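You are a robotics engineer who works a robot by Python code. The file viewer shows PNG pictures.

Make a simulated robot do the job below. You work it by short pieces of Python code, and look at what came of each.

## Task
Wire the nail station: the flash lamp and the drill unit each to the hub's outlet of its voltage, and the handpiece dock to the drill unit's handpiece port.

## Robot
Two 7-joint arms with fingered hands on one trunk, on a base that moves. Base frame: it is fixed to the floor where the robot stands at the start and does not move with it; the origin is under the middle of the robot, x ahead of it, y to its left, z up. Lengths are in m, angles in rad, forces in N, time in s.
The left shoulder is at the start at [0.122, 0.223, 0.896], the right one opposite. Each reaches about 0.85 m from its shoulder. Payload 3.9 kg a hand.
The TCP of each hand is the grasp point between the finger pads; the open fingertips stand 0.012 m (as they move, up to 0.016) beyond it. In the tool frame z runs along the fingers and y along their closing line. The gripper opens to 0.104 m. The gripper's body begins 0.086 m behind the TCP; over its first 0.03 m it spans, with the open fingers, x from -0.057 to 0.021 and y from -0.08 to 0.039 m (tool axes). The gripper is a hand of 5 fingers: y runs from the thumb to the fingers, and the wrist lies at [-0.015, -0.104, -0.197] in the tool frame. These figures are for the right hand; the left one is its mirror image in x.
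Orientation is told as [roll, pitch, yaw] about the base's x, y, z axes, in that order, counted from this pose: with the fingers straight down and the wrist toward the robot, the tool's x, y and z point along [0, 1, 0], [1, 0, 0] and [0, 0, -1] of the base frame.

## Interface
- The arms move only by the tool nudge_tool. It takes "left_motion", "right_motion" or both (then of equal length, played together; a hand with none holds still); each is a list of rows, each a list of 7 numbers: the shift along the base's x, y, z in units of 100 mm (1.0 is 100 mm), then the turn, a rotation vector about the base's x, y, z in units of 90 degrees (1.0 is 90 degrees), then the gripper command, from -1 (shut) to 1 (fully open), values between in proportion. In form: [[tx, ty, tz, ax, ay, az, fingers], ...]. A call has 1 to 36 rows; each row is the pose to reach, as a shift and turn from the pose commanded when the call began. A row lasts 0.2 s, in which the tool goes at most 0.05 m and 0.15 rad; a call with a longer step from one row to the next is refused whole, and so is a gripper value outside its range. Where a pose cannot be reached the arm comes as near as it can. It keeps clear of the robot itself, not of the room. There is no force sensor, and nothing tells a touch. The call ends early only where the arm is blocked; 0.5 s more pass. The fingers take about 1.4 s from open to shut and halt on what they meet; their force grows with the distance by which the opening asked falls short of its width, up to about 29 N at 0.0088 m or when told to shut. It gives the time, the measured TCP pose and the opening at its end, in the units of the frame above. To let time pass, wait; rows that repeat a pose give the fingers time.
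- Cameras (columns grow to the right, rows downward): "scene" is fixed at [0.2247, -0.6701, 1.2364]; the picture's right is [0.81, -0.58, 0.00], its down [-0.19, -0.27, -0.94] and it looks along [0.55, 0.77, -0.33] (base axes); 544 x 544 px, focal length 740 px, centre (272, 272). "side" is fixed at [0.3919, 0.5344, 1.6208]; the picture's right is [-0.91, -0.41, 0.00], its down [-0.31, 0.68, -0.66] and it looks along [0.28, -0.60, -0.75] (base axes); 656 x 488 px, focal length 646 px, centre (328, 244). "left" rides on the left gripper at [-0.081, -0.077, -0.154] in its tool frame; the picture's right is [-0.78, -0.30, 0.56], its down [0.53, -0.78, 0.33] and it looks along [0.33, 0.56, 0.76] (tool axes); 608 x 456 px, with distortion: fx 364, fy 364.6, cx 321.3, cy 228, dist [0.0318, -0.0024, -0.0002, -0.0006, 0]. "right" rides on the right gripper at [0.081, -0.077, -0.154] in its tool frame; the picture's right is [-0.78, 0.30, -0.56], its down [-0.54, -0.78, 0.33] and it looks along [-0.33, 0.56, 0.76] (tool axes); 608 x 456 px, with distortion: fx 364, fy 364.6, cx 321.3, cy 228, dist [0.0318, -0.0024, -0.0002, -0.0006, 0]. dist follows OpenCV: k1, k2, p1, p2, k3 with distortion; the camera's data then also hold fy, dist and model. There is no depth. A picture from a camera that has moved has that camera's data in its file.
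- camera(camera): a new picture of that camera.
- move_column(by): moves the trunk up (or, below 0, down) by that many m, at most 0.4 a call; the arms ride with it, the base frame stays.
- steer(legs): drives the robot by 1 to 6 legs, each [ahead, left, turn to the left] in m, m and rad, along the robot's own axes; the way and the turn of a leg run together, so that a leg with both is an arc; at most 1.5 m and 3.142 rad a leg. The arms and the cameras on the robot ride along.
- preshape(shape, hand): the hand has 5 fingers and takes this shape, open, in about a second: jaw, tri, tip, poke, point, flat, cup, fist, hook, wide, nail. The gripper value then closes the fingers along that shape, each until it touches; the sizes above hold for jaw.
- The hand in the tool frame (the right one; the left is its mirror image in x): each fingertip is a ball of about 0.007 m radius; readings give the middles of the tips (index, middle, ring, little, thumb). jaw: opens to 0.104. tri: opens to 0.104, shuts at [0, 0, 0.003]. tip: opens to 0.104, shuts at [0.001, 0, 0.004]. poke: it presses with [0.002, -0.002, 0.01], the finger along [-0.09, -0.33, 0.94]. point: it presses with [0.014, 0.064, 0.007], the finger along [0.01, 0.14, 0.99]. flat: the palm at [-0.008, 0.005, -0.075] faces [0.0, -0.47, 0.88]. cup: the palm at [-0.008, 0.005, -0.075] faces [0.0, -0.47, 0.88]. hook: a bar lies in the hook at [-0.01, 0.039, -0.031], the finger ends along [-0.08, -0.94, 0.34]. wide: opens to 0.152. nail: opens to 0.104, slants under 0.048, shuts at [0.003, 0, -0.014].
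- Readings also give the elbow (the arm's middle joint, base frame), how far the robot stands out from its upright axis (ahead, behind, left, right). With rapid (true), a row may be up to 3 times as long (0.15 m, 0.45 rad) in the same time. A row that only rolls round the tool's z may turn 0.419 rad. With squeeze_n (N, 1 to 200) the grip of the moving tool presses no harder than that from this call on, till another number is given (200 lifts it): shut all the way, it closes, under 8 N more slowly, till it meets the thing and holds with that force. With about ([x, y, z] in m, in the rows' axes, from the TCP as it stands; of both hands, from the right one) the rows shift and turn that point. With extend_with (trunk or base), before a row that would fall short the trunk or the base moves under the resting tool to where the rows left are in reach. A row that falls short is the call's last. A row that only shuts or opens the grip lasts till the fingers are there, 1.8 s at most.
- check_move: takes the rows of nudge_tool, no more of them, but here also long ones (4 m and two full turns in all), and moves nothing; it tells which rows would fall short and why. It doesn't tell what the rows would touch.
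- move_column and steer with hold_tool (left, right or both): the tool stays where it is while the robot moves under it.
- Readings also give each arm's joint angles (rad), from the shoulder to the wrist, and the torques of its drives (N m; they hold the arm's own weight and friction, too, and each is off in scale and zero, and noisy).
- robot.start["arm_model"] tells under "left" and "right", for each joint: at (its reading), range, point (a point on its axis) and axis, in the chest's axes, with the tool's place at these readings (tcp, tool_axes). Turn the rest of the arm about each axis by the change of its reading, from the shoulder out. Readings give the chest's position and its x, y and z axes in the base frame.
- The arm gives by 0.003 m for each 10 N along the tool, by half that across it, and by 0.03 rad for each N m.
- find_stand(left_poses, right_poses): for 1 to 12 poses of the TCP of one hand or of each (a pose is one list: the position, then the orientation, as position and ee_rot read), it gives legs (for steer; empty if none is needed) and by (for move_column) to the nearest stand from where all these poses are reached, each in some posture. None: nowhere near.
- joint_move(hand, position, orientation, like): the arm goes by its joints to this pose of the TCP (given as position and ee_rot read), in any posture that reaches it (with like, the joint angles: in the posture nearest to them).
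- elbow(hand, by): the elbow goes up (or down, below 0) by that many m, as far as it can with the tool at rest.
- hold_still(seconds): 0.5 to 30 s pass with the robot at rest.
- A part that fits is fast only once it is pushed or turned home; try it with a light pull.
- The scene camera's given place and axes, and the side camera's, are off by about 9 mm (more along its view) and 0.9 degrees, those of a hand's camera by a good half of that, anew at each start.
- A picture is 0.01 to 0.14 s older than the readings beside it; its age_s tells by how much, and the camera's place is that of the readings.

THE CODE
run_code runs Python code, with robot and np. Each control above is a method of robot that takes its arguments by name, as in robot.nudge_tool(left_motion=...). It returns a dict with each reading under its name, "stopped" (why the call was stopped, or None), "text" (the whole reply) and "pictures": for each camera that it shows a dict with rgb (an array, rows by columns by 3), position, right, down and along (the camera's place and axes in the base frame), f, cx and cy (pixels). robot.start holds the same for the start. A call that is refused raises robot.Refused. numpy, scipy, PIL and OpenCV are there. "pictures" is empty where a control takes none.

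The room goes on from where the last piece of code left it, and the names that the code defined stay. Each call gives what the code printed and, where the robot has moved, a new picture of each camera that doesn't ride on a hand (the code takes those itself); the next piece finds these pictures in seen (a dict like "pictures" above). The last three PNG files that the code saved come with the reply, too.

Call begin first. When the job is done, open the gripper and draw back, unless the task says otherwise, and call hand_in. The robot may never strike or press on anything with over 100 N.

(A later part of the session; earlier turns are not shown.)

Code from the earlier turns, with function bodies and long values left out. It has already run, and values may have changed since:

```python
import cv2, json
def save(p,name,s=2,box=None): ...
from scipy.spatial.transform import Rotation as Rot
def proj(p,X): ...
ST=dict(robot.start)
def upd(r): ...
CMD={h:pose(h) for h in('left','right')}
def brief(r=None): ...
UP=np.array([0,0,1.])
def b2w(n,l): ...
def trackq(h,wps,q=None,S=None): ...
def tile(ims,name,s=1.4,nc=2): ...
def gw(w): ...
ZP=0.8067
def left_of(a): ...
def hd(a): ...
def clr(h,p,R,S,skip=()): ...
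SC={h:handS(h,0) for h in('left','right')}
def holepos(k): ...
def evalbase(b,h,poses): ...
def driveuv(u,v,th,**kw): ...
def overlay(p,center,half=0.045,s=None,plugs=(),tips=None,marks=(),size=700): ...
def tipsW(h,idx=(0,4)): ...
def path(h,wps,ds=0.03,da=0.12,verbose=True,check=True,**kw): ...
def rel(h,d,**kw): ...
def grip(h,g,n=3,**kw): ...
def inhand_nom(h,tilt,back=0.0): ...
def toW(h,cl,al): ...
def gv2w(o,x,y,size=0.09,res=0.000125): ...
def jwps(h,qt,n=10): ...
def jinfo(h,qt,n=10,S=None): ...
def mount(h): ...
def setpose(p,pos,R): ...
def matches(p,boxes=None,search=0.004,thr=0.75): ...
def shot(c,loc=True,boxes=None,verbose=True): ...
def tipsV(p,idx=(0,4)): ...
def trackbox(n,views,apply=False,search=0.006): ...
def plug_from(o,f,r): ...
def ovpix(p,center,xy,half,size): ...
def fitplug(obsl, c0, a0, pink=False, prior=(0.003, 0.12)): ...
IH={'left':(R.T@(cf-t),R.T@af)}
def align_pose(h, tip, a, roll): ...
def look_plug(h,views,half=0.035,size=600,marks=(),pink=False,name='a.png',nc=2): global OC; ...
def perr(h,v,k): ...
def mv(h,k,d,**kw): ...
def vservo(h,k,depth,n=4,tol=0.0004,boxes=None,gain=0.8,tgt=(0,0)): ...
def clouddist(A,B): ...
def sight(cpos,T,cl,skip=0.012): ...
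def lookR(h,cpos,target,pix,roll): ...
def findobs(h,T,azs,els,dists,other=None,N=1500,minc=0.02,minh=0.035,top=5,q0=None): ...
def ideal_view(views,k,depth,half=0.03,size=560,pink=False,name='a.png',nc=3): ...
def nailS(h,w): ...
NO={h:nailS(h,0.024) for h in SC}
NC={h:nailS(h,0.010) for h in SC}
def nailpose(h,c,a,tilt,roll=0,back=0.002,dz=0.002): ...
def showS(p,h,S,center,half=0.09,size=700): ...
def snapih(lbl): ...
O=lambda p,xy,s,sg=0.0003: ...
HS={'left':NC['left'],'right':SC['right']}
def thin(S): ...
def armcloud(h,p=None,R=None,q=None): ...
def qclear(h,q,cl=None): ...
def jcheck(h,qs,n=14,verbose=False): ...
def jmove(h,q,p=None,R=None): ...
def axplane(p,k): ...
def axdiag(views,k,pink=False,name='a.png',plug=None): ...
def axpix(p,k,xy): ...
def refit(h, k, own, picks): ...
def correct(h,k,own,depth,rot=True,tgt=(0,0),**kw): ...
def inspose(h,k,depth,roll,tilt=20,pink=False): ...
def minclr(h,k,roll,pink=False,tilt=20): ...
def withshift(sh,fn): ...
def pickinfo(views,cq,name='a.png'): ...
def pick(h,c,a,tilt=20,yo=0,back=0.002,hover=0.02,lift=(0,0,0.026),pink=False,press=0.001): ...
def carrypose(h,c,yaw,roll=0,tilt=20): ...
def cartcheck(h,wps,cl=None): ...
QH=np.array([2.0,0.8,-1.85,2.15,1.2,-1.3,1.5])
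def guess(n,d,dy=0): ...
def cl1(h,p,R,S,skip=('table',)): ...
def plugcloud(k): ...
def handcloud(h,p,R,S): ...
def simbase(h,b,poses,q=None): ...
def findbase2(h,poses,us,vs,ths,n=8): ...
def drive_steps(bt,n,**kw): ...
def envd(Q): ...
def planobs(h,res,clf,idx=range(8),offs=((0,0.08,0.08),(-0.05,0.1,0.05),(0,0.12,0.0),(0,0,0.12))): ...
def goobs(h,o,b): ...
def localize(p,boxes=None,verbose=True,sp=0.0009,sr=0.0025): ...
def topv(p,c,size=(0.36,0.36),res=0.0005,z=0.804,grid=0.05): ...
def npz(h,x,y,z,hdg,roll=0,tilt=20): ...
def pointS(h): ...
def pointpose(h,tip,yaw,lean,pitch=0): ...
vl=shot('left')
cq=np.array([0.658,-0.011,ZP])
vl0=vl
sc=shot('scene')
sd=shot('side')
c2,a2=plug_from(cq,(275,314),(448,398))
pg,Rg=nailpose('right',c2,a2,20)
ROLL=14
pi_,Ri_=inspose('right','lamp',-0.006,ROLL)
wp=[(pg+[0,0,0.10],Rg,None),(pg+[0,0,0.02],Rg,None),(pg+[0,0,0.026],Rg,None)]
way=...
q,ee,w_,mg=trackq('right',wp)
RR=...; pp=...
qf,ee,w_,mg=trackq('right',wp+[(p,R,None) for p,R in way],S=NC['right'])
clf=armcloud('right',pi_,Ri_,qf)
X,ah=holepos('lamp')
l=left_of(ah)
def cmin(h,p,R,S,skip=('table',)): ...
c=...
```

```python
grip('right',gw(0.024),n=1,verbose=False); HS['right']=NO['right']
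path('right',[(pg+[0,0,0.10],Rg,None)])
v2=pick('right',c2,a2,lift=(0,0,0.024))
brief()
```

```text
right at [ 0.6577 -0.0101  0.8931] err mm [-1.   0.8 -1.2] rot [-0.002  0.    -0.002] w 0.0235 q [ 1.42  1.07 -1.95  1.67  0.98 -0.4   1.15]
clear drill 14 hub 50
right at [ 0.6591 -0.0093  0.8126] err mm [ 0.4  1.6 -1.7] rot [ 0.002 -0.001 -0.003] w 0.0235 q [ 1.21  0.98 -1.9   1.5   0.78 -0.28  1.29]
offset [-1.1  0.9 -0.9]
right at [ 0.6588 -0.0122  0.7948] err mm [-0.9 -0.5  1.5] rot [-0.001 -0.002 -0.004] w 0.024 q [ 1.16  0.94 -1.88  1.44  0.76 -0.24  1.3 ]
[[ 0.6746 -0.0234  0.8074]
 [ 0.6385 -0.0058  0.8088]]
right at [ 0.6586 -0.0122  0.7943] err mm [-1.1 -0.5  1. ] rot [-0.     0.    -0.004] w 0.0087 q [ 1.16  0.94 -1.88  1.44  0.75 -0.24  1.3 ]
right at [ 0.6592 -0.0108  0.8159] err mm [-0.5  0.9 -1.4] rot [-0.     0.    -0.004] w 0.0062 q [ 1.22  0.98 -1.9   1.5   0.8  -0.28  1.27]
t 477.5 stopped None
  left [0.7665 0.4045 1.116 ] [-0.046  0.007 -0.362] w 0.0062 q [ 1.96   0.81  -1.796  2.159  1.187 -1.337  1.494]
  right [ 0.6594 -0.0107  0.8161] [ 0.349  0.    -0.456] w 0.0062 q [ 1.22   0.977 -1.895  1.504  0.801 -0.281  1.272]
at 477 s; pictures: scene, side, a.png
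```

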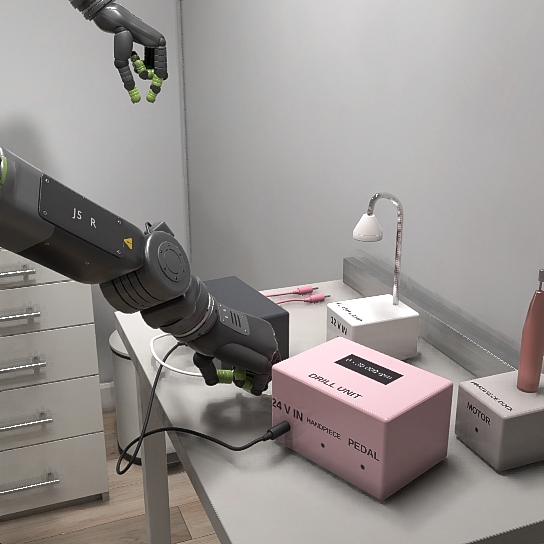

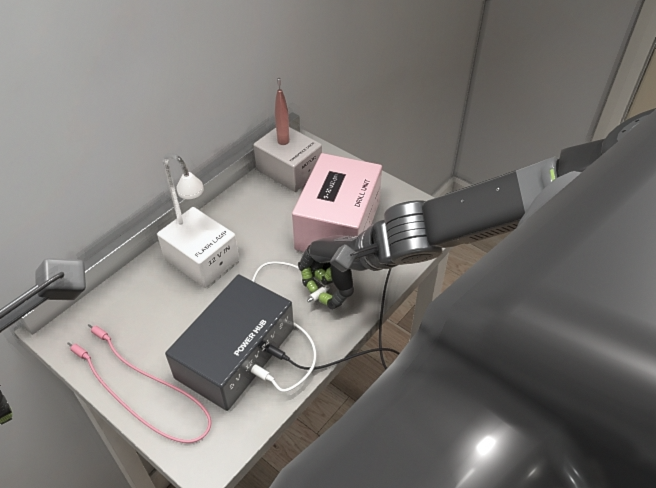

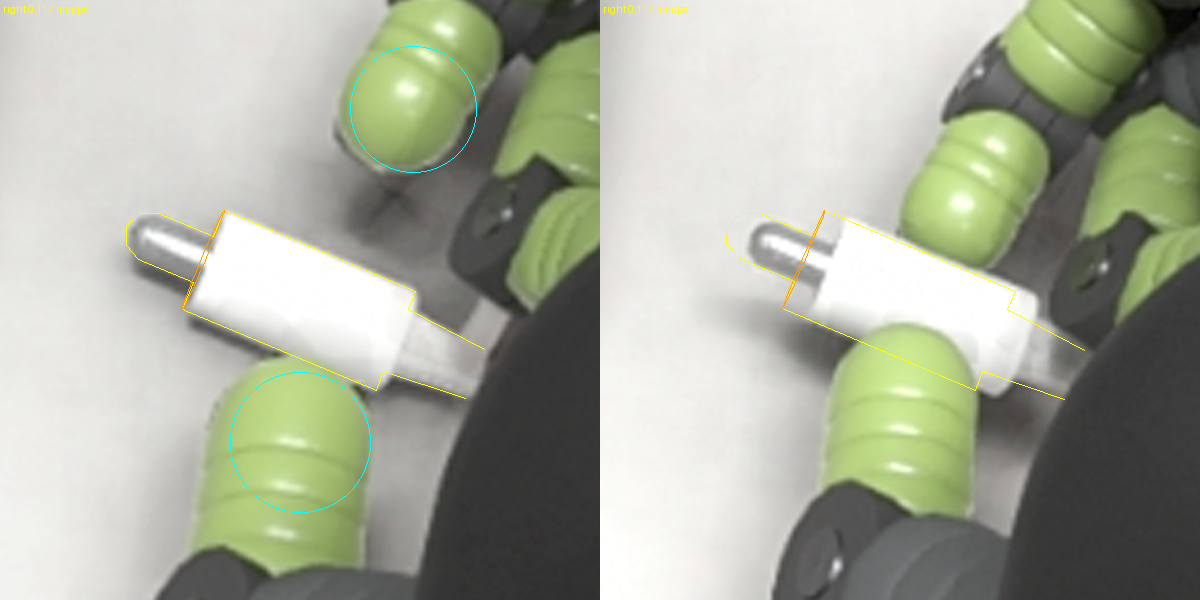

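```python
IH['right']=(IH['right'][0]-0.003*IH['right'][1],IH['right'][1]); HS['right']=NC['right']
grip('right',-1,n=1,squeeze_n=11,verbose=False)
v=shot('right',verbose=False); off=v['tool'][0]-CMD['right'][0]; off[2]=0; print(off)
def ip(dep,lat,up,roll=ROLL):
    p,R=inspose('right','lamp',dep,roll); return p+lat*l+up*UP,R
way=[npz('right',0.67,-0.015,0.845,35,4),npz('right',0.68,-0.018,0.85,5,9),ip(-0.10,-0.043,0.02),ip(-0.04,-0.041,0.018),ip(-0.015,-0.036,0.018),ip(-0.006,-0.02,0.018)]
pp,RR=CMD['right']
for p,R in way:
    o=[]
    for s in (0.33,0.66,1):
        rv=Rot.from_matrix(R@RR.T).as_rotvec(); p1=pp+(p-pp)*s; R1=Rot.from_rotvec(rv*s).as_matrix()@RR
        c=cmin('right',p1,R1,NC['right']); o.append('%.0f %s'%(c[0]*1000,c[1]))
    print(np.round(p,3),o); pp,RR=p,R
path('right',[(p-off,R,None) for p,R in way[:3]],ds=0.012,da=0.1); upd(robot.hold_still(seconds=0.5))
v=shot('right'); print(v['tool'][0]-way[2][0]); t,R=v['tool']; cw,aw=t+R@IH['right'][0],R@IH['right'][1]
tile([overlay(v,cw,plugs=[(cw,aw)],half=0.035,size=600),v],'a.png',1.3,2)
```

```text
[-0.0005  0.0008  0.    ]
[ 0.67  -0.014  0.833] ['16 drill', '20 drill', '25 drill']
[ 0.68  -0.016  0.838] ['22 hub', '18 hub', '16 hub']
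[ 0.692 -0.011  0.839] ['13 hub', '11 hub', '10 hub']
[ 0.75  -0.025  0.837] ['12 hub', '14 hub', '12 drill']
[ 0.776 -0.026  0.837] ['10 drill', '11 drill', '15 drill']
[ 0.788 -0.013  0.837] ['16 hub', '16 hub', '17 hub']
right at [ 0.6914 -0.0129  0.8389] err mm [-0.8 -0.9 -0.2] rot [0.002 0.002 0.001] w 0.0056 q [ 1.03  0.71 -1.43  1.49  0.66 -1.38  2.48]
right loc [ 0.7  0.6  0.5 -0.7  1.4 -0.8] {'lamp': 0.01}
[-0.0023 -0.0005 -0.0009]
at 483 s; pictures: scene, side, a.png
```

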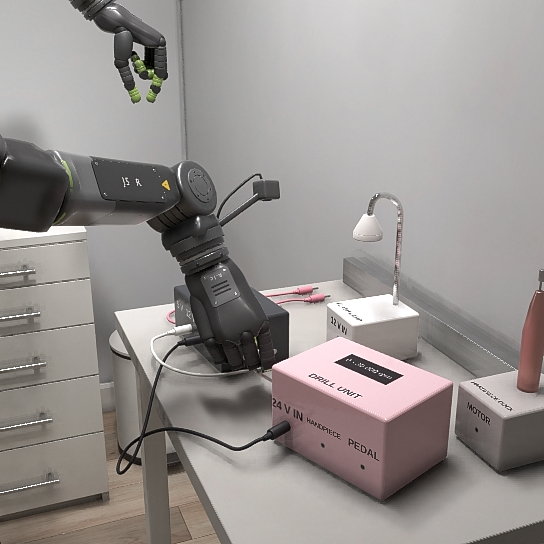

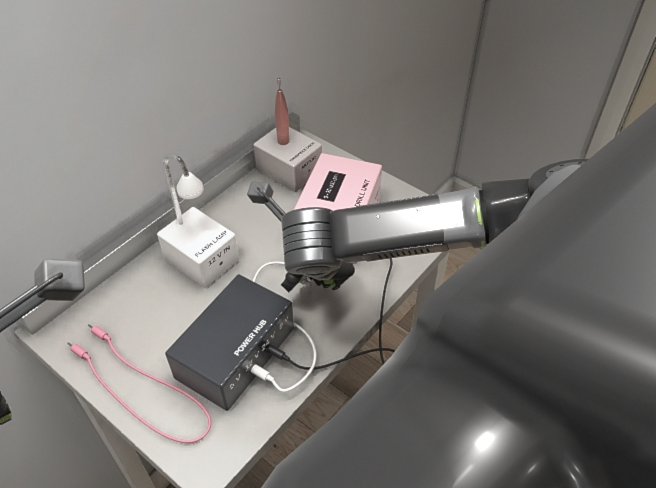

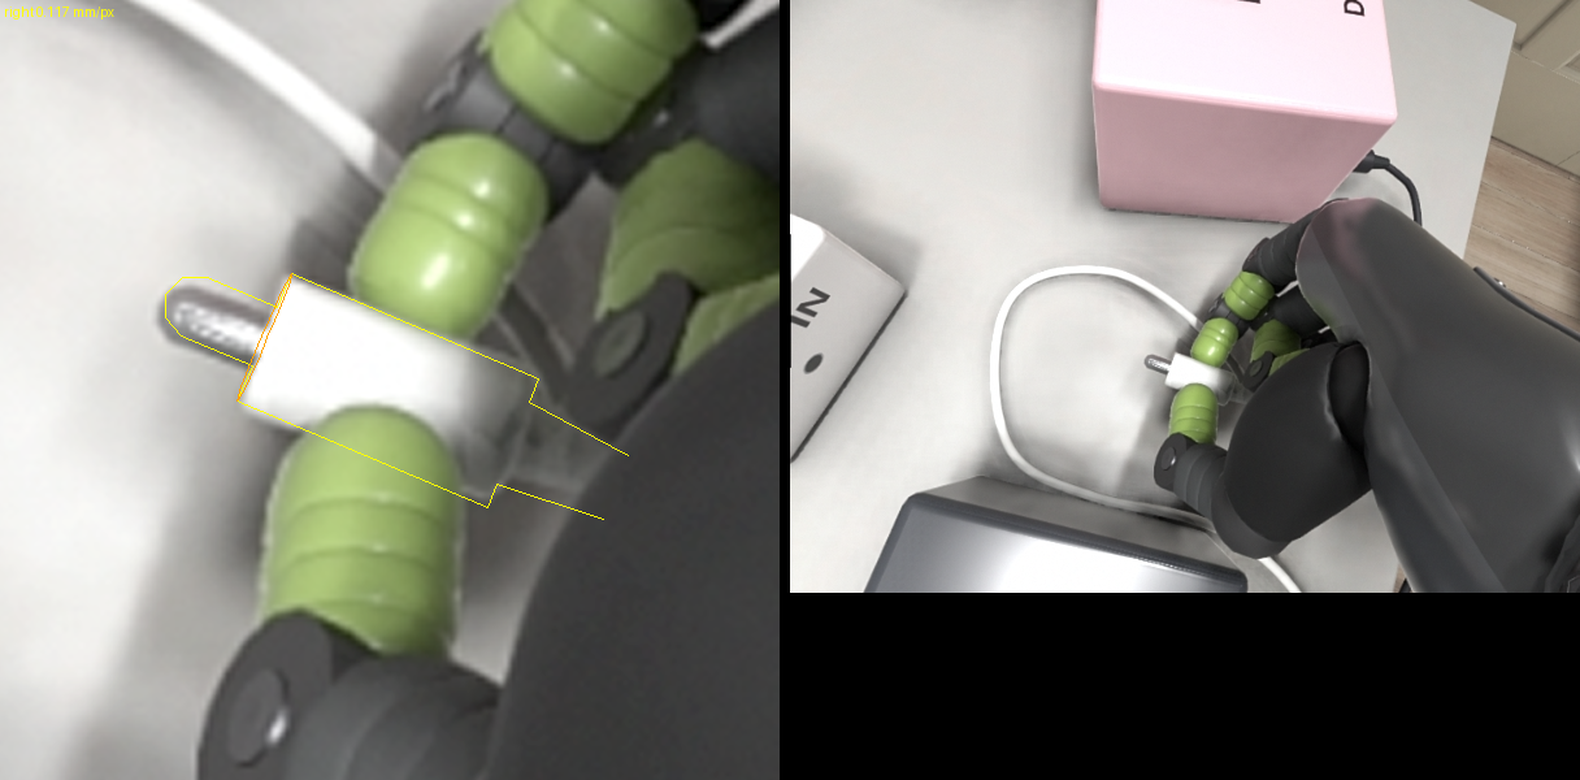

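```python
off=v['tool'][0]-CMD['right'][0]; print(off)
path('right',[(p-off,R,None) for p,R in way[3:4]],ds=0.01); upd(robot.hold_still(seconds=0.5))
v=shot('right'); print(v['tool'][0]-way[3][0]); t,R=v['tool']; cw,aw=t+R@IH['right'][0],R@IH['right'][1]
tile([overlay(v,cw,plugs=[(cw,aw)],half=0.035,size=600),v],'a.png',1.3,2)
```

```text
[-0.0027  0.0003 -0.0009]
right at [ 0.7525 -0.0254  0.8385] err mm [-0.4 -0.3  0.5] rot [-0.001 -0.002  0.002] w 0.0056 q [ 1.09  0.55 -1.42  1.2   0.69 -1.31  2.37]
right loc [ 2.2  0.6 -0.2 -1.6 -0.3 -0.4] {'dSL': 0.2, 'dD': 0.12, 'lF': 0.04, 'lL': 0.19, 'l12': 0.09, 'lIN': 0.15}
[-0.0008  0.0003  0.0009]
at 485 s; pictures: scene, side, a.png
```

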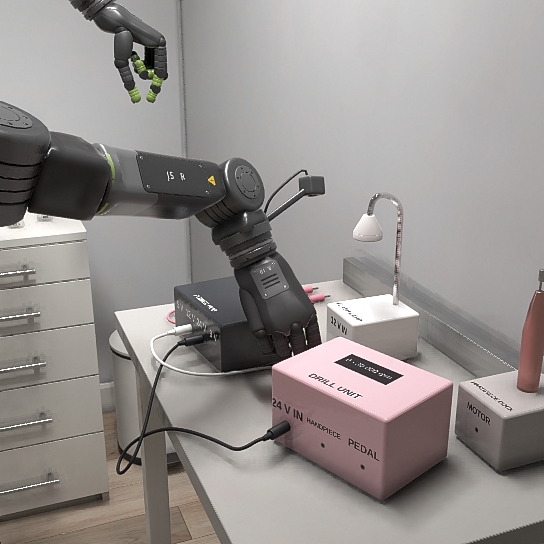

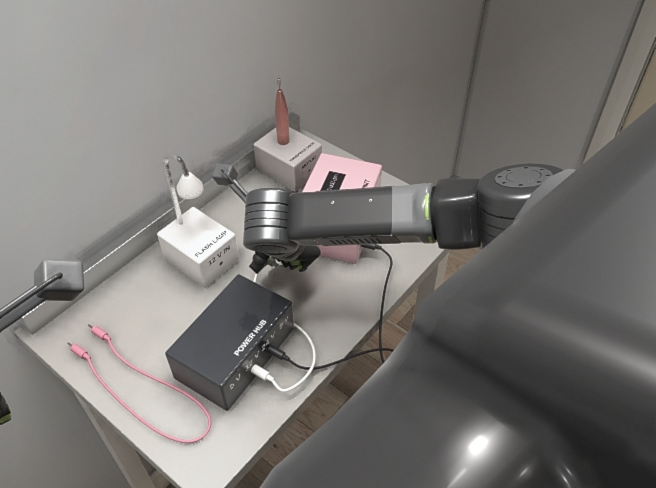

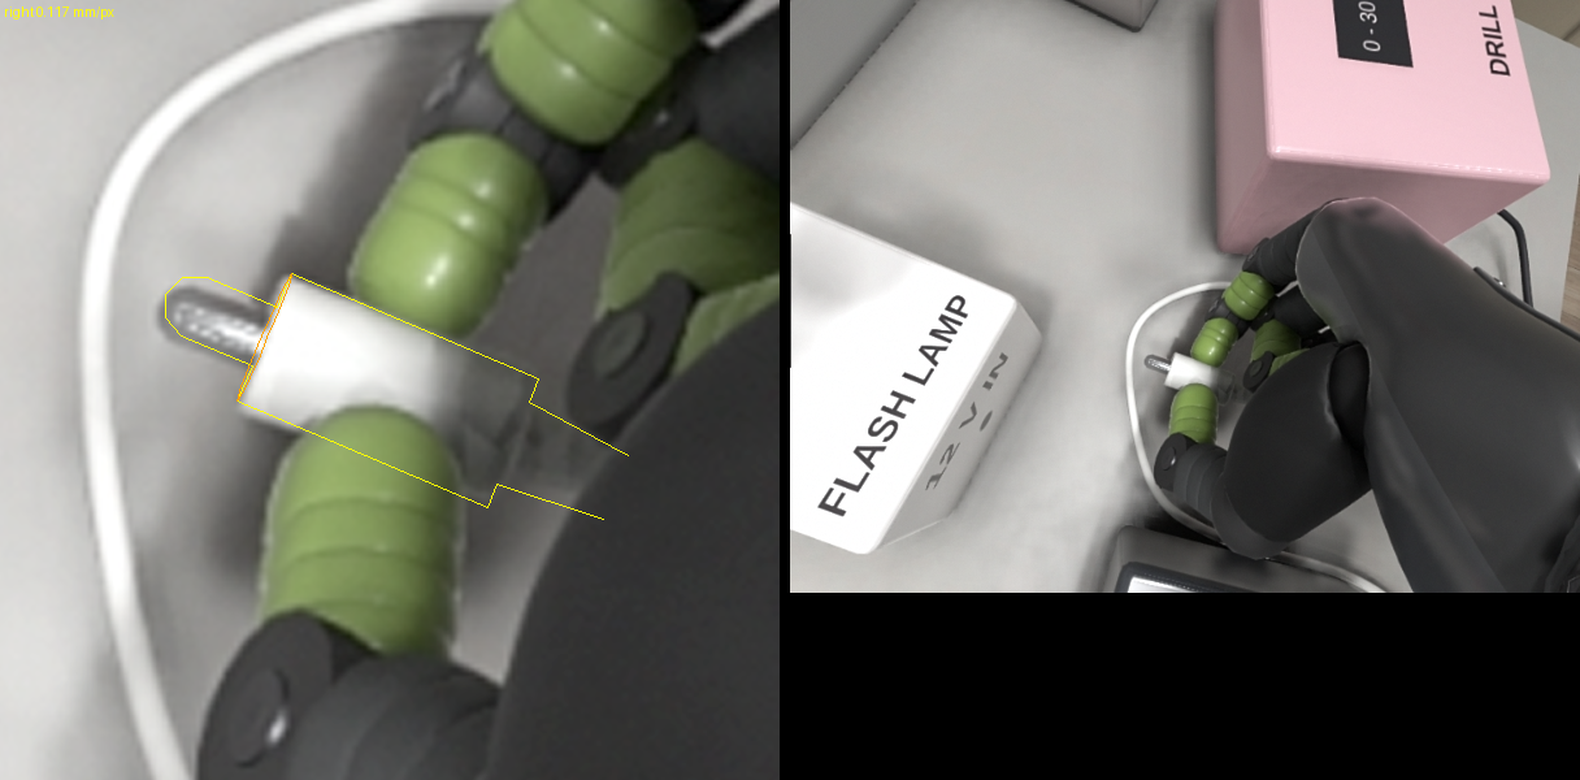

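```python
off=v['tool'][0]-CMD['right'][0]
way2=way[4:]+[ip(-0.003,-0.003,0.014),ip(-0.002,0,0.0)]
path('right',[(p-off,R,None) for p,R in way2],ds=0.007); upd(robot.hold_still(seconds=0.5))
own=shot('right'); perr('right',own,'lamp')
clf=armcloud('right')
res=findobs('left',X-0.005*ah,(84,98),(0,12),(0.14,0.3),other=clf,N=5000,top=8)
pl=planobs('left',res,clf)
axdiag([own],'lamp'); save(own,'b.png',1.5)
```

```text
right at [0.7988 0.0044 0.8181] err mm [-2.3  0.  -1. ] rot [-0.003 -0.003 -0.   ] w 0.0056 q [ 1.1   0.34 -1.43  0.91  0.69 -1.24  2.33]
right loc [ 1.3  0.6 -0.7 -0.7  1.2  0.4] {'lF': 0.04, 'lL': 0.05}
pin tip mm (in,left,up) [-5.45 -0.85 -0.59] yaw,pitch deg -0.1 0.1
[1137, 3566, 189, 0, 91] 17
az 90 el 7 d 0.26 roll 78 [387.  91.] [0.8963 0.0915 0.9065] [ 1.21 -0.09 -2.28  0.46 -1.88 -0.62  2.38] (0.031186182757718416, 'table') 0.046 0.28
az 93 el 7 d 0.26 roll 72 [391.  85.] [0.9008 0.0994 0.901 ] [ 1.21 -0.04 -2.18  0.53 -1.9  -0.54  2.41] (0.034667068663466215, 'table') 0.052 0.36
az 88 el 9 d 0.28 roll 74 [408. 132.] [0.8859 0.098  0.9097] [ 0.95 -0.11 -0.63  0.38 -1.06  0.76  0.04] (0.04570996266683581, 'table') 0.048 0.29
az 88 el 7 d 0.28 roll 80 [470. 134.] [0.8726 0.106  0.932 ] [ 1.19 -0.04 -2.28  0.41 -2.08 -0.93  2.57] (0.031553957086065815, 'table') 0.044 0.29
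az 86 el 6 d 0.26 roll 85 [355. 104.] [0.895  0.0871 0.9032] [ 1.2  -0.14 -2.39  0.35 -1.97 -0.65  2.41] (0.03156843787469362, 'table') 0.042 0.17
az 89 el 9 d 0.29 roll 76 [365. 101.] [0.9011 0.1194 0.9049] [ 0.86  0.01 -0.79  0.68 -1.16  0.52  0.25] (0.0522114425497252, 'table') 0.061 0.42
az 89 el 11 d 0.30 roll 68 [405. 161.] [0.8784 0.1132 0.9062] [ 0.95 -0.01 -0.87  0.51 -0.96  0.75  0.25] (0.05729865647209121, 'hub') 0.054 0.39
az 84 el 8 d 0.27 roll 88 [504.  63.] [0.8877 0.1108 0.9599] [ 1.21 -0.04 -2.35  0.42 -1.9  -1.    2.4 ] (0.037434640635025156, 'table') 0.049 0.22
0 (0.028230553507211566, 'table') (array([0.  , 0.08, 0.08]),) ((0.07364352360962673, 'other'), (0.028230553507211566, 'table'))
1 (0.03169143616863532, 'table') (array([0.  , 0.08, 0.08]),) ((0.080581790734847, 'other'), (0.03169143616863532, 'table'))
2 (0.04272526640345274, 'table') (array([0.  , 0.08, 0.08]),) ((0.07762676208448363, 'other'), (0.04272526640345274, 'table'))
3 (0.028634182059966273, 'table') (array([0.  , 0.08, 0.08]),) ((0.07440569930588659, 'wall'), (0.028634182059966273, 'table'))
4 (0.028620703172724773, 'table') (array([0.  , 0.08, 0.08]),) ((0.07103483783134235, 'other'), (0.028620703172724773, 'table'))
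5 (0.04924344405046717, 'table') (array([0.  , 0.12, 0.  ]),) ((0.0806432423500957, 'hub'), (0.04924344405046731, 'table'))
6 (0.05372089421707675, 'other') (array([0.  , 0.08, 0.08]),) ((0.08442151092848402, 'other'), (0.05372089421707675, 'other'))
7 (0.034445649905195594, 'table') (array([-0.05,  0.1 ,  0.05]),) ((0.07876242704081696, 'other'), (0.034445649905195594, 'table'))
at 489 s; pictures: scene, side, a.png, b.png
```

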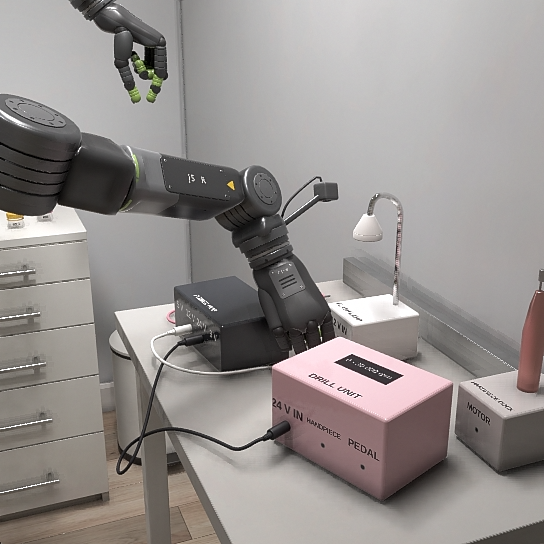

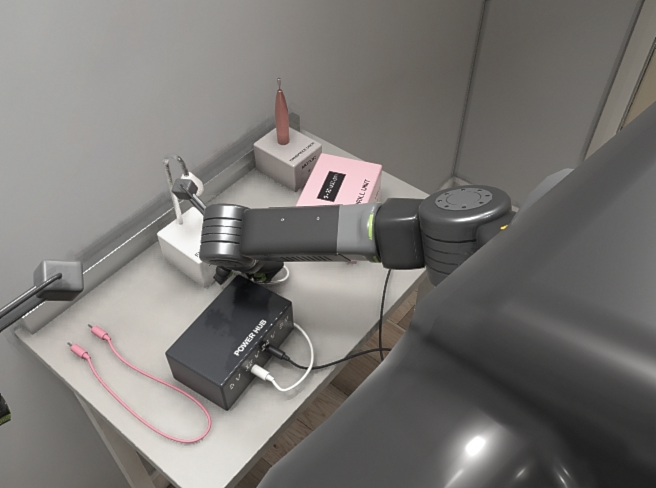

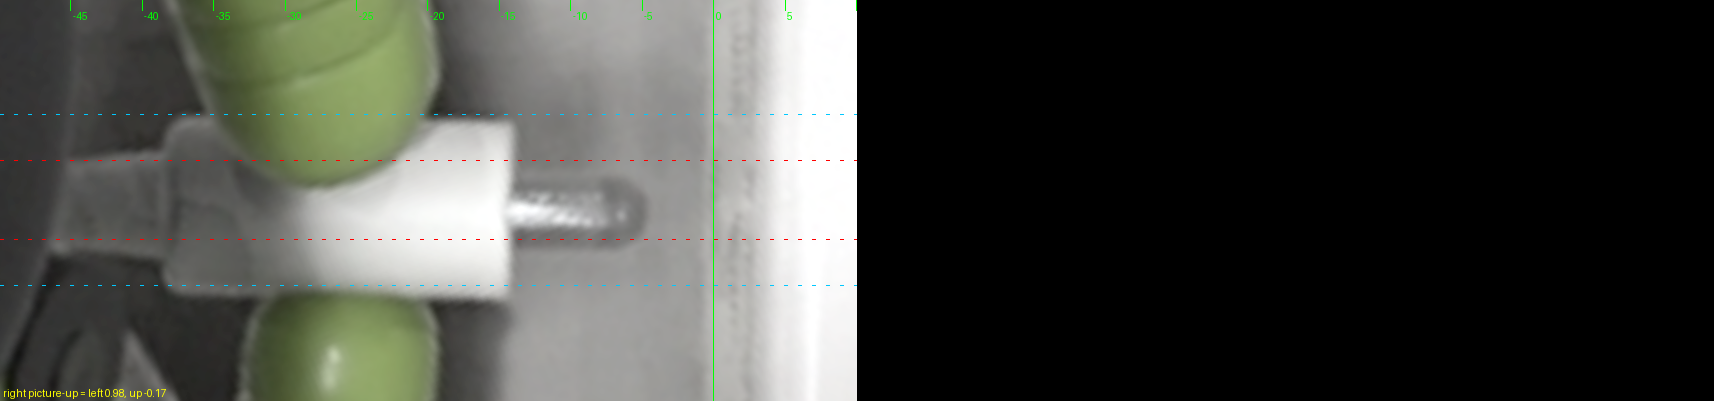

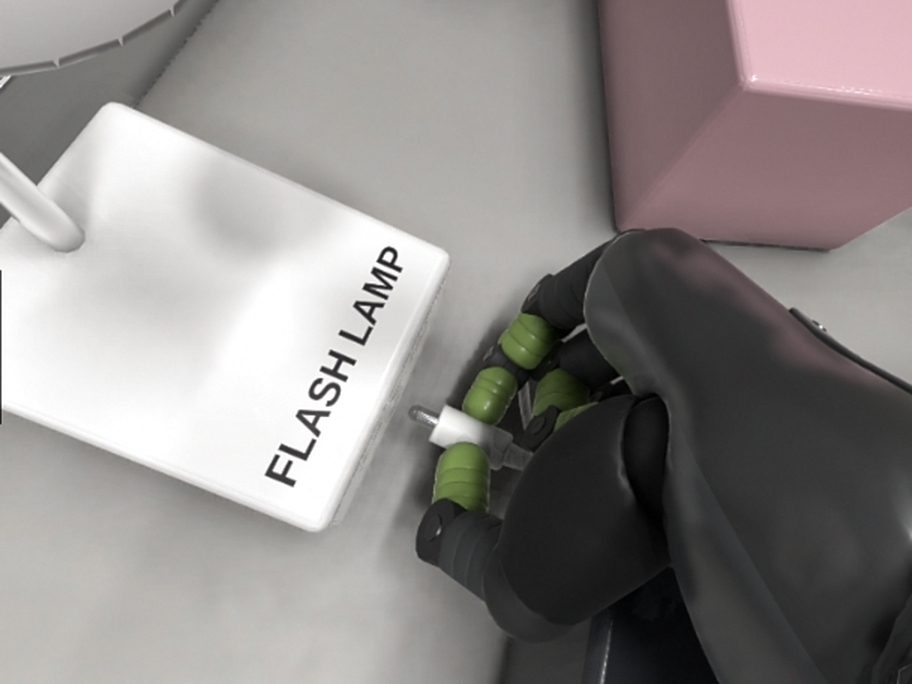

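```python
goobs('left',res[0],pl[0]); upd(robot.hold_still(seconds=0.5))
own=shot('right'); ob=shot('left'); perr('right',own,'lamp')
axdiag([own,ob],'lamp'); tile([own,ob],'b.png',1.5,2)
```

```text
jmove None [-0.0002  0.0004  0.0006] [ 1.42  0.36 -2.06  1.21 -1.73 -0.43  1.95]
left at [0.8968 0.089  0.9064] err mm [ 0.5 -2.5 -0.1] rot [-0.001  0.001  0.   ] w 0.0062 q [ 1.21 -0.06 -2.2   0.5  -1.95 -0.59  2.36]
right loc [ 2.2  1.  -0.3 -1.   1.7  0.4] {'lF': 0.03, 'lL': 0.04}
left loc [-1.1 -1.3 -0.2  2.1 -1.8 -0.8] {'l12': 0.02}
pin tip mm (in,left,up) [-5.45 -1.46 -0.7 ] yaw,pitch deg -0.1 -0.1
at 497 s; pictures: scene, side, a.png, b.png
```

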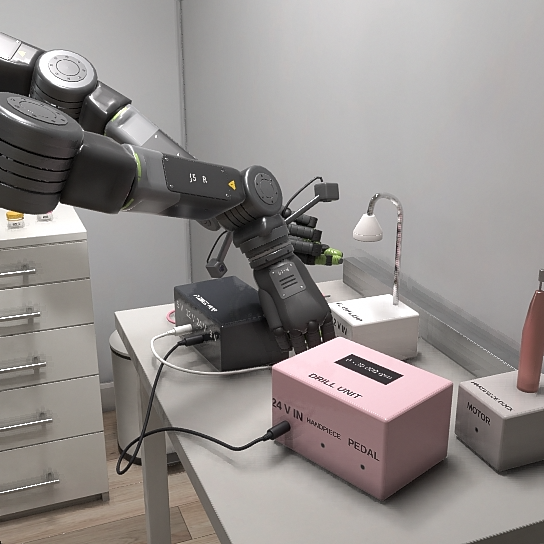

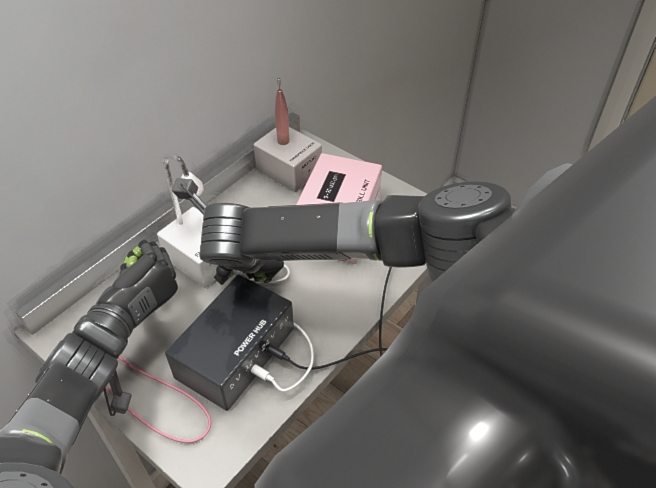

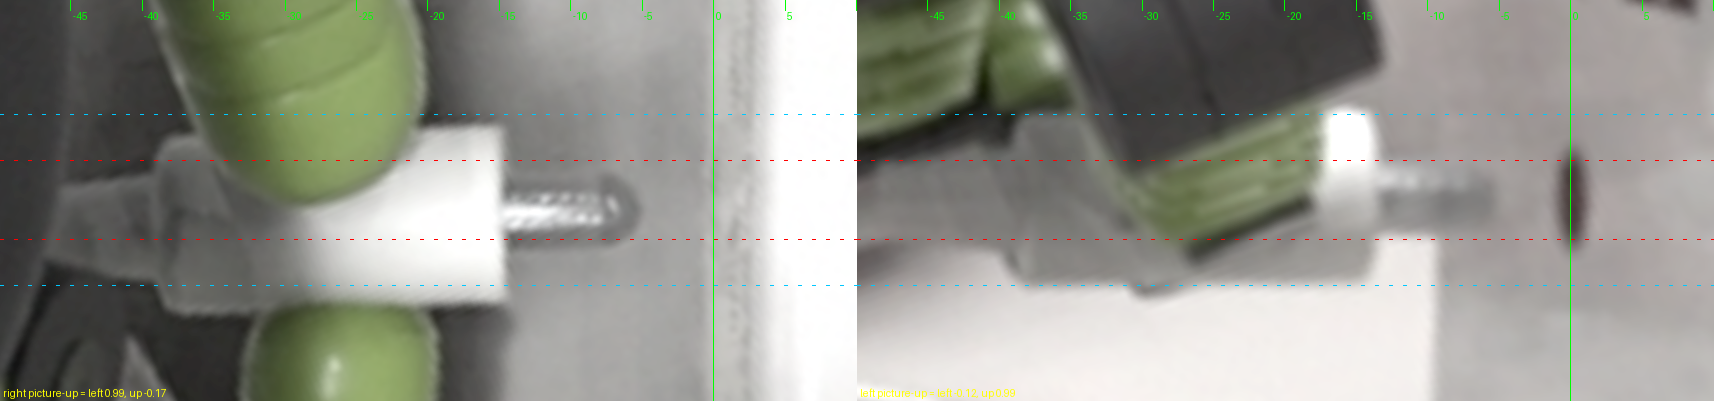

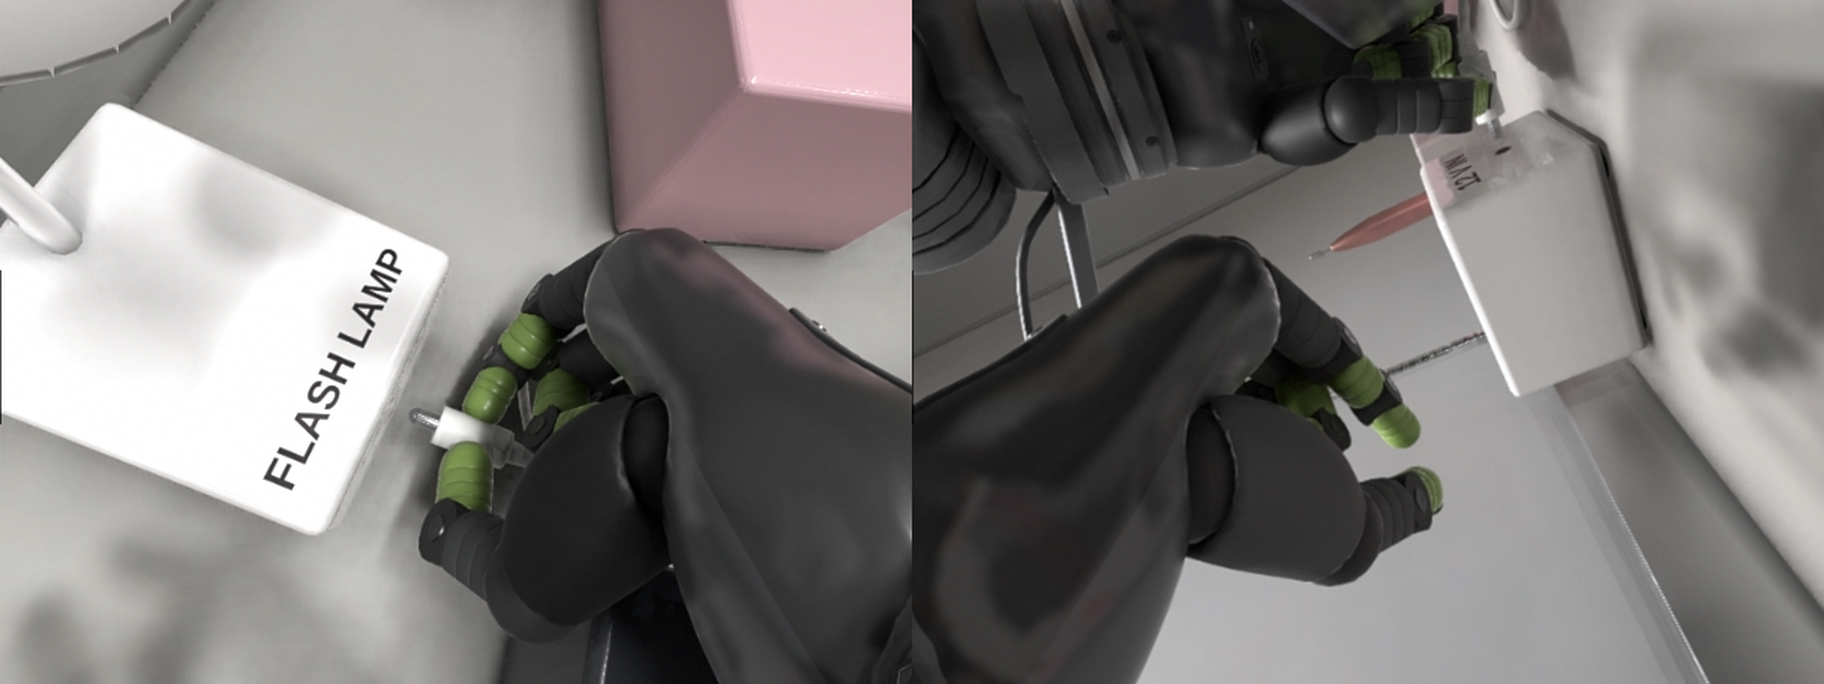

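```python
refit('right','lamp',own,[(own,(640,211),0.0215,0.3),(own,(503,214),0.012,0.3),(own,(160,224),-0.012,0.5),(ob,(1497-857,196),0.0215,0.4),(ob,(1362-857,194),0.012,0.4),(ob,(1015-857,202),-0.012,0.6)])
correct('right','lamp',own,-0.001)
own=shot('right'); ob=shot('left'); perr('right',own,'lamp')
axdiag([own,ob],'lamp')
```

```text
fit res [ 0. -0.  0. -0. -0.  0.  0. -0.  0. -0.  0. -0.  0.  0.  0.  0.  0.]
(array([ 0.0032, -0.003 , -0.0107]), array([ 0.9397, -0.    ,  0.342 ]))
pin tip mm (in,left,up) [-5.45 -1.46 -0.7 ] yaw,pitch deg -0.1 -0.1
right at [0.8062 0.0051 0.8196] err mm [ 0.5  0.5 -0.2] rot [ 0.003 -0.001  0.002] w 0.0057 q [ 1.12  0.32 -1.45  0.89  0.71 -1.23  2.33]
right loc [ 2.2  0.3 -0.4 -0.4  1.8  0.8] {'lF': 0.04, 'lL': 0.05}
left loc [-1.1 -1.3 -0.2  2.1 -1.7 -0.7] {'l12': 0.02}
pin tip mm (in,left,up) [-0.85  1.41  0.54] yaw,pitch deg -0.1 -0.1
at 499 s; pictures: scene, side, a.png
```

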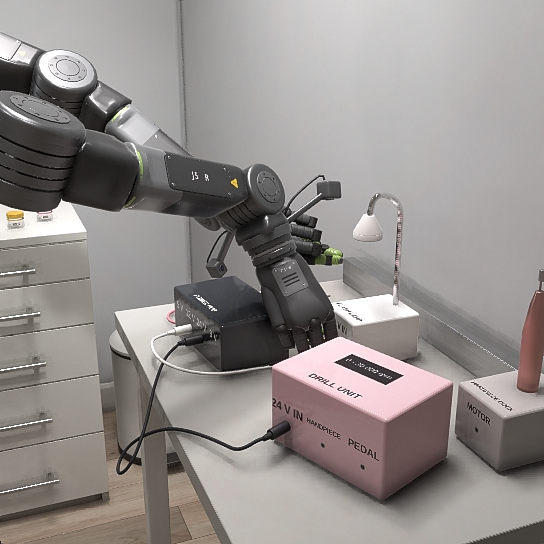

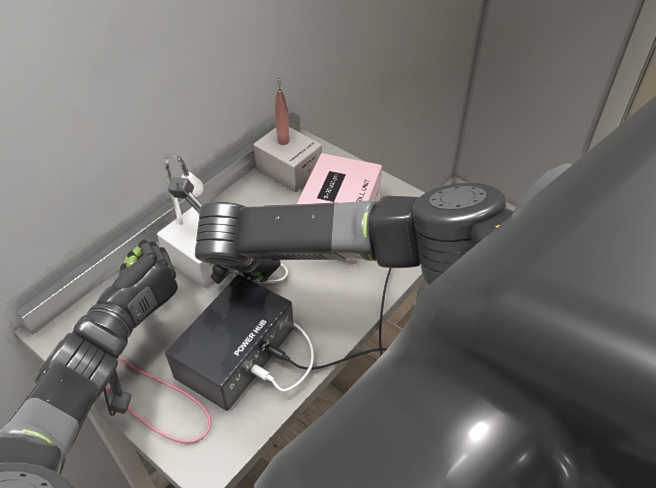

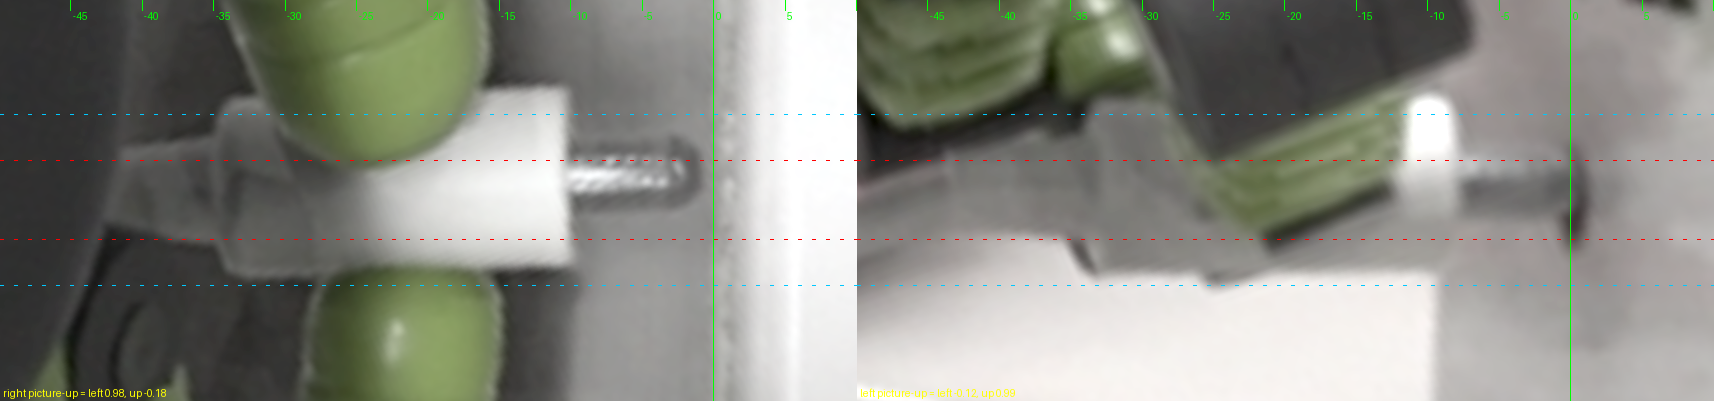

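```python
refit('right','lamp',own,[(own,(701,172),0.0215,0.0003),(own,(570,176),0.012,0.0003),(own,(223,187),-0.012,0.0005),(ob,(1586-857,180),0.0215,0.0005),(ob,(1440-857,182),0.012,0.0004),(ob,(1092-857,186),-0.012,0.0006)])
```

```text
fit res [-1.5 -0.4 -0.1  0.1 -0.3 -0.  -0.6 -1.5 -0.4 -0.5 -0.2 -0.4  0.1  0.   0.3  0.3  0.2]
(array([ 0.0038, -0.0034, -0.0113]), array([ 0.9422, -0.0399,  0.3327]))
pin tip mm (in,left,up) [-0.48  2.36  1.75] yaw,pitch deg 2.0 1.0
at 499 s; pictures: none, as the robot has not moved
```

```python
correct('right','lamp',own,-0.001,tgt=(0.0004,0.0003))
own=shot('right'); ob=shot('left'); perr('right',own,'lamp')
axdiag([own,ob],'lamp')
```

```text
right at [0.8038 0.0045 0.8169] err mm [-0.9  0.9 -1.8] rot [-0.001  0.004 -0.002] w 0.0057 q [ 1.12  0.3  -1.44  0.85  0.72 -1.26  2.33]
right loc [ 2.2  0.3 -1.  -0.4  1.7  0.7] {'lF': 0.05, 'lL': 0.07}
left loc [-1.2 -1.3 -0.2  2.1 -1.8 -0.8] {'l12': 0.02}
pin tip mm (in,left,up) [-1.36  0.53 -0.19] yaw,pitch deg -0.1 -0.1
at 500 s; pictures: scene, side, a.png
```

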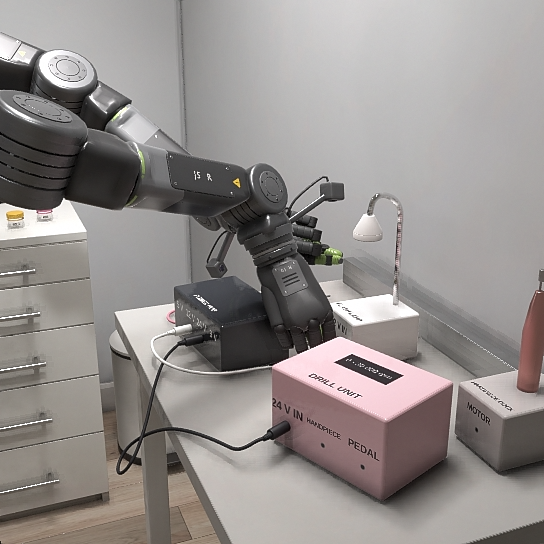

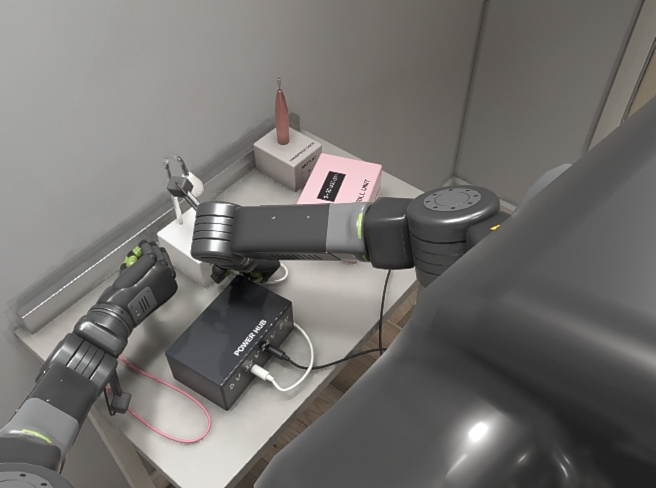

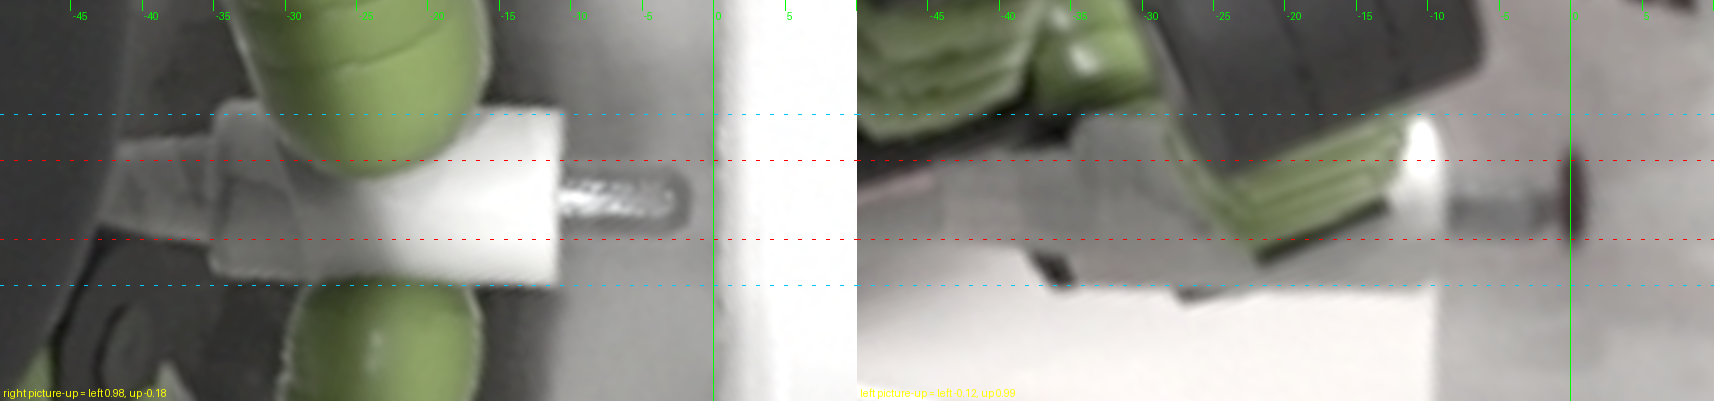

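```python
mv('right','lamp',[0.0055,0,0],ds=0.001); upd(robot.hold_still(seconds=0.5))
own=shot('right'); ob=shot('left'); sc=shot('scene'); perr('right',own,'lamp'); trackbox('lamp',[sc]); trackbox('hub',[sc])
axdiag([own,ob],'lamp')
```

```text
right loc [ 2.4  0.4  0.2 -0.6  1.9  0.5] {'lF': 0.02, 'lL': 0.03}
left loc [-1.  -1.3 -0.2  2.1 -1.6 -0.7] {'l12': 0.02}
pin tip mm (in,left,up) [3.16 0.58 0.63] yaw,pitch deg -0.1 -0.1
lamp too few patches
hub moved by mm,mm,deg [-0.05 -0.01 -0.08] n [4] rms px 0.02 from start [-14.   14.9] 0.3
at 502 s; pictures: scene, side, a.png
```

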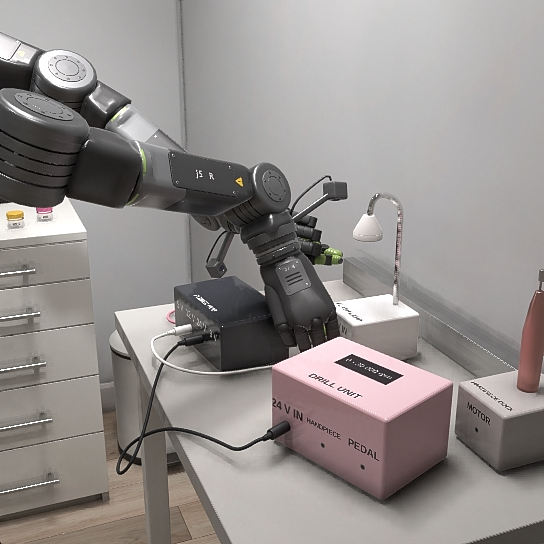

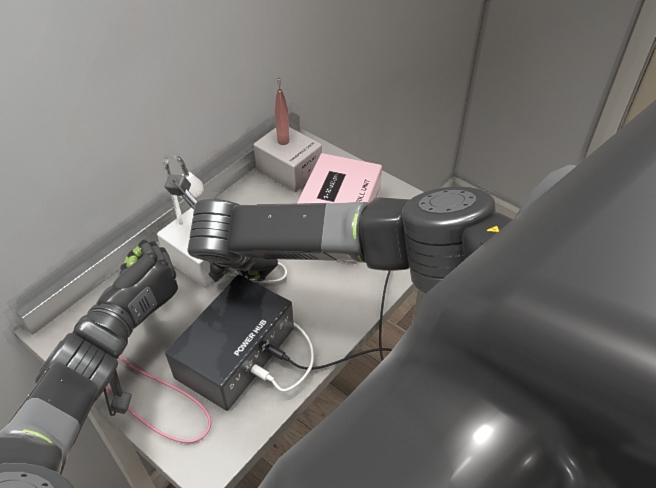

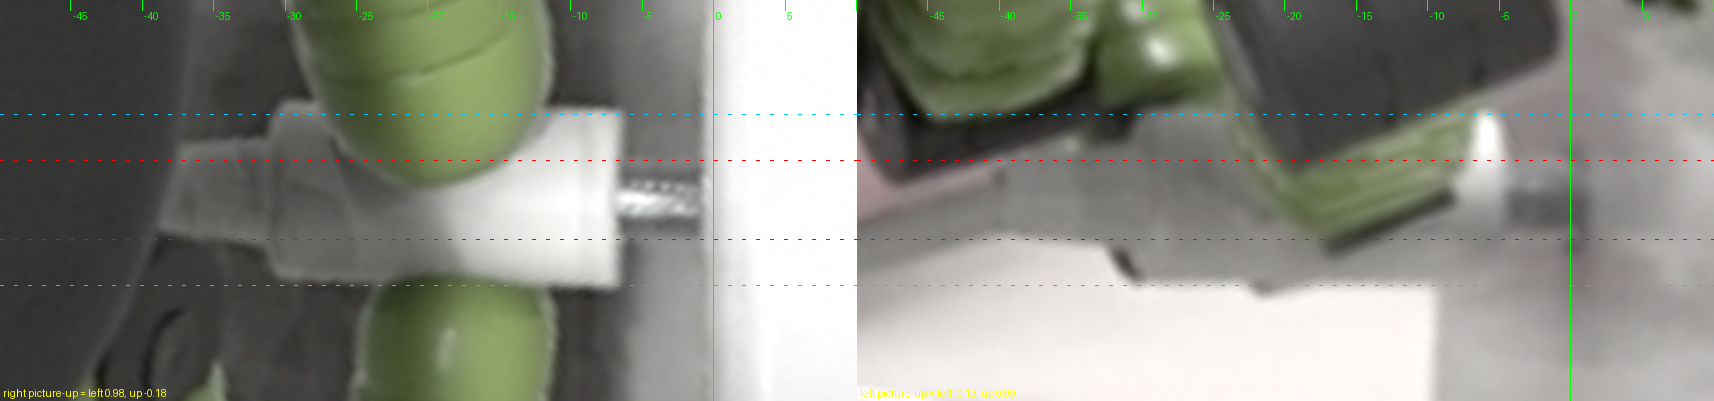

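```python
ob0=ob
def imshift(a,b,X,half=25):
    u,v=np.round(proj(a,X)).astype(int); A=cv2.cvtColor(a['rgb'],cv2.COLOR_RGB2GRAY).astype(np.float32); B=cv2.cvtColor(b['rgb'],cv2.COLOR_RGB2GRAY).astype(np.float32)
    T=A[v-half:v+half,u-half:u+half]; s=14; r=cv2.matchTemplate(B[v-half-s:v+half+s,u-half-s:u+half+s],T,cv2.TM_CCOEFF_NORMED); _,mx,_,(x,y)=cv2.minMaxLoc(r)
    sub=lambda m,c,p:0.5*(m-p)/(m-2*c+p) if abs(m-2*c+p)>1e-9 else 0
    dx=x-s+(sub(r[y,x-1],r[y,x],r[y,x+1]) if 0<x<2*s else 0); dy=y-s+(sub(r[y-1,x],r[y,x],r[y+1,x]) if 0<y<2*s else 0)
    return np.round(np.array([dx,dy])*np.linalg.norm(X-a['position'])/a['f']*1000,2),round(mx,2)
Xl=b2w('lamp',[0.098,0.04,0.066])
grip('right',-1,n=1,squeeze_n=20,verbose=False)
mv('right','lamp',[0.005,-0.0003,-0.0002],ds=0.001); upd(robot.hold_still(seconds=0.5))
own=shot('right'); ob=shot('left'); perr('right',own,'lamp'); print('lamp shift mm',imshift(ob0,ob,Xl,15),ST['right_grip_width'])
axdiag([own,ob],'lamp')
```

```text
right loc [ 1.7  0.4 -0.4 -0.7  1.8  1.4] {'lF': 0.05, 'lL': 0.07}
left loc [-1.7 -1.1 -0.1  1.9 -2.4 -0.9] {'l12': 0.03}
pin tip mm (in,left,up) [6.43 0.47 0.29] yaw,pitch deg -0.1 0.0
lamp shift mm (array([ 0.03, -0.46]), 0.98) 0.0036
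at 504 s; pictures: scene, side, a.png
```

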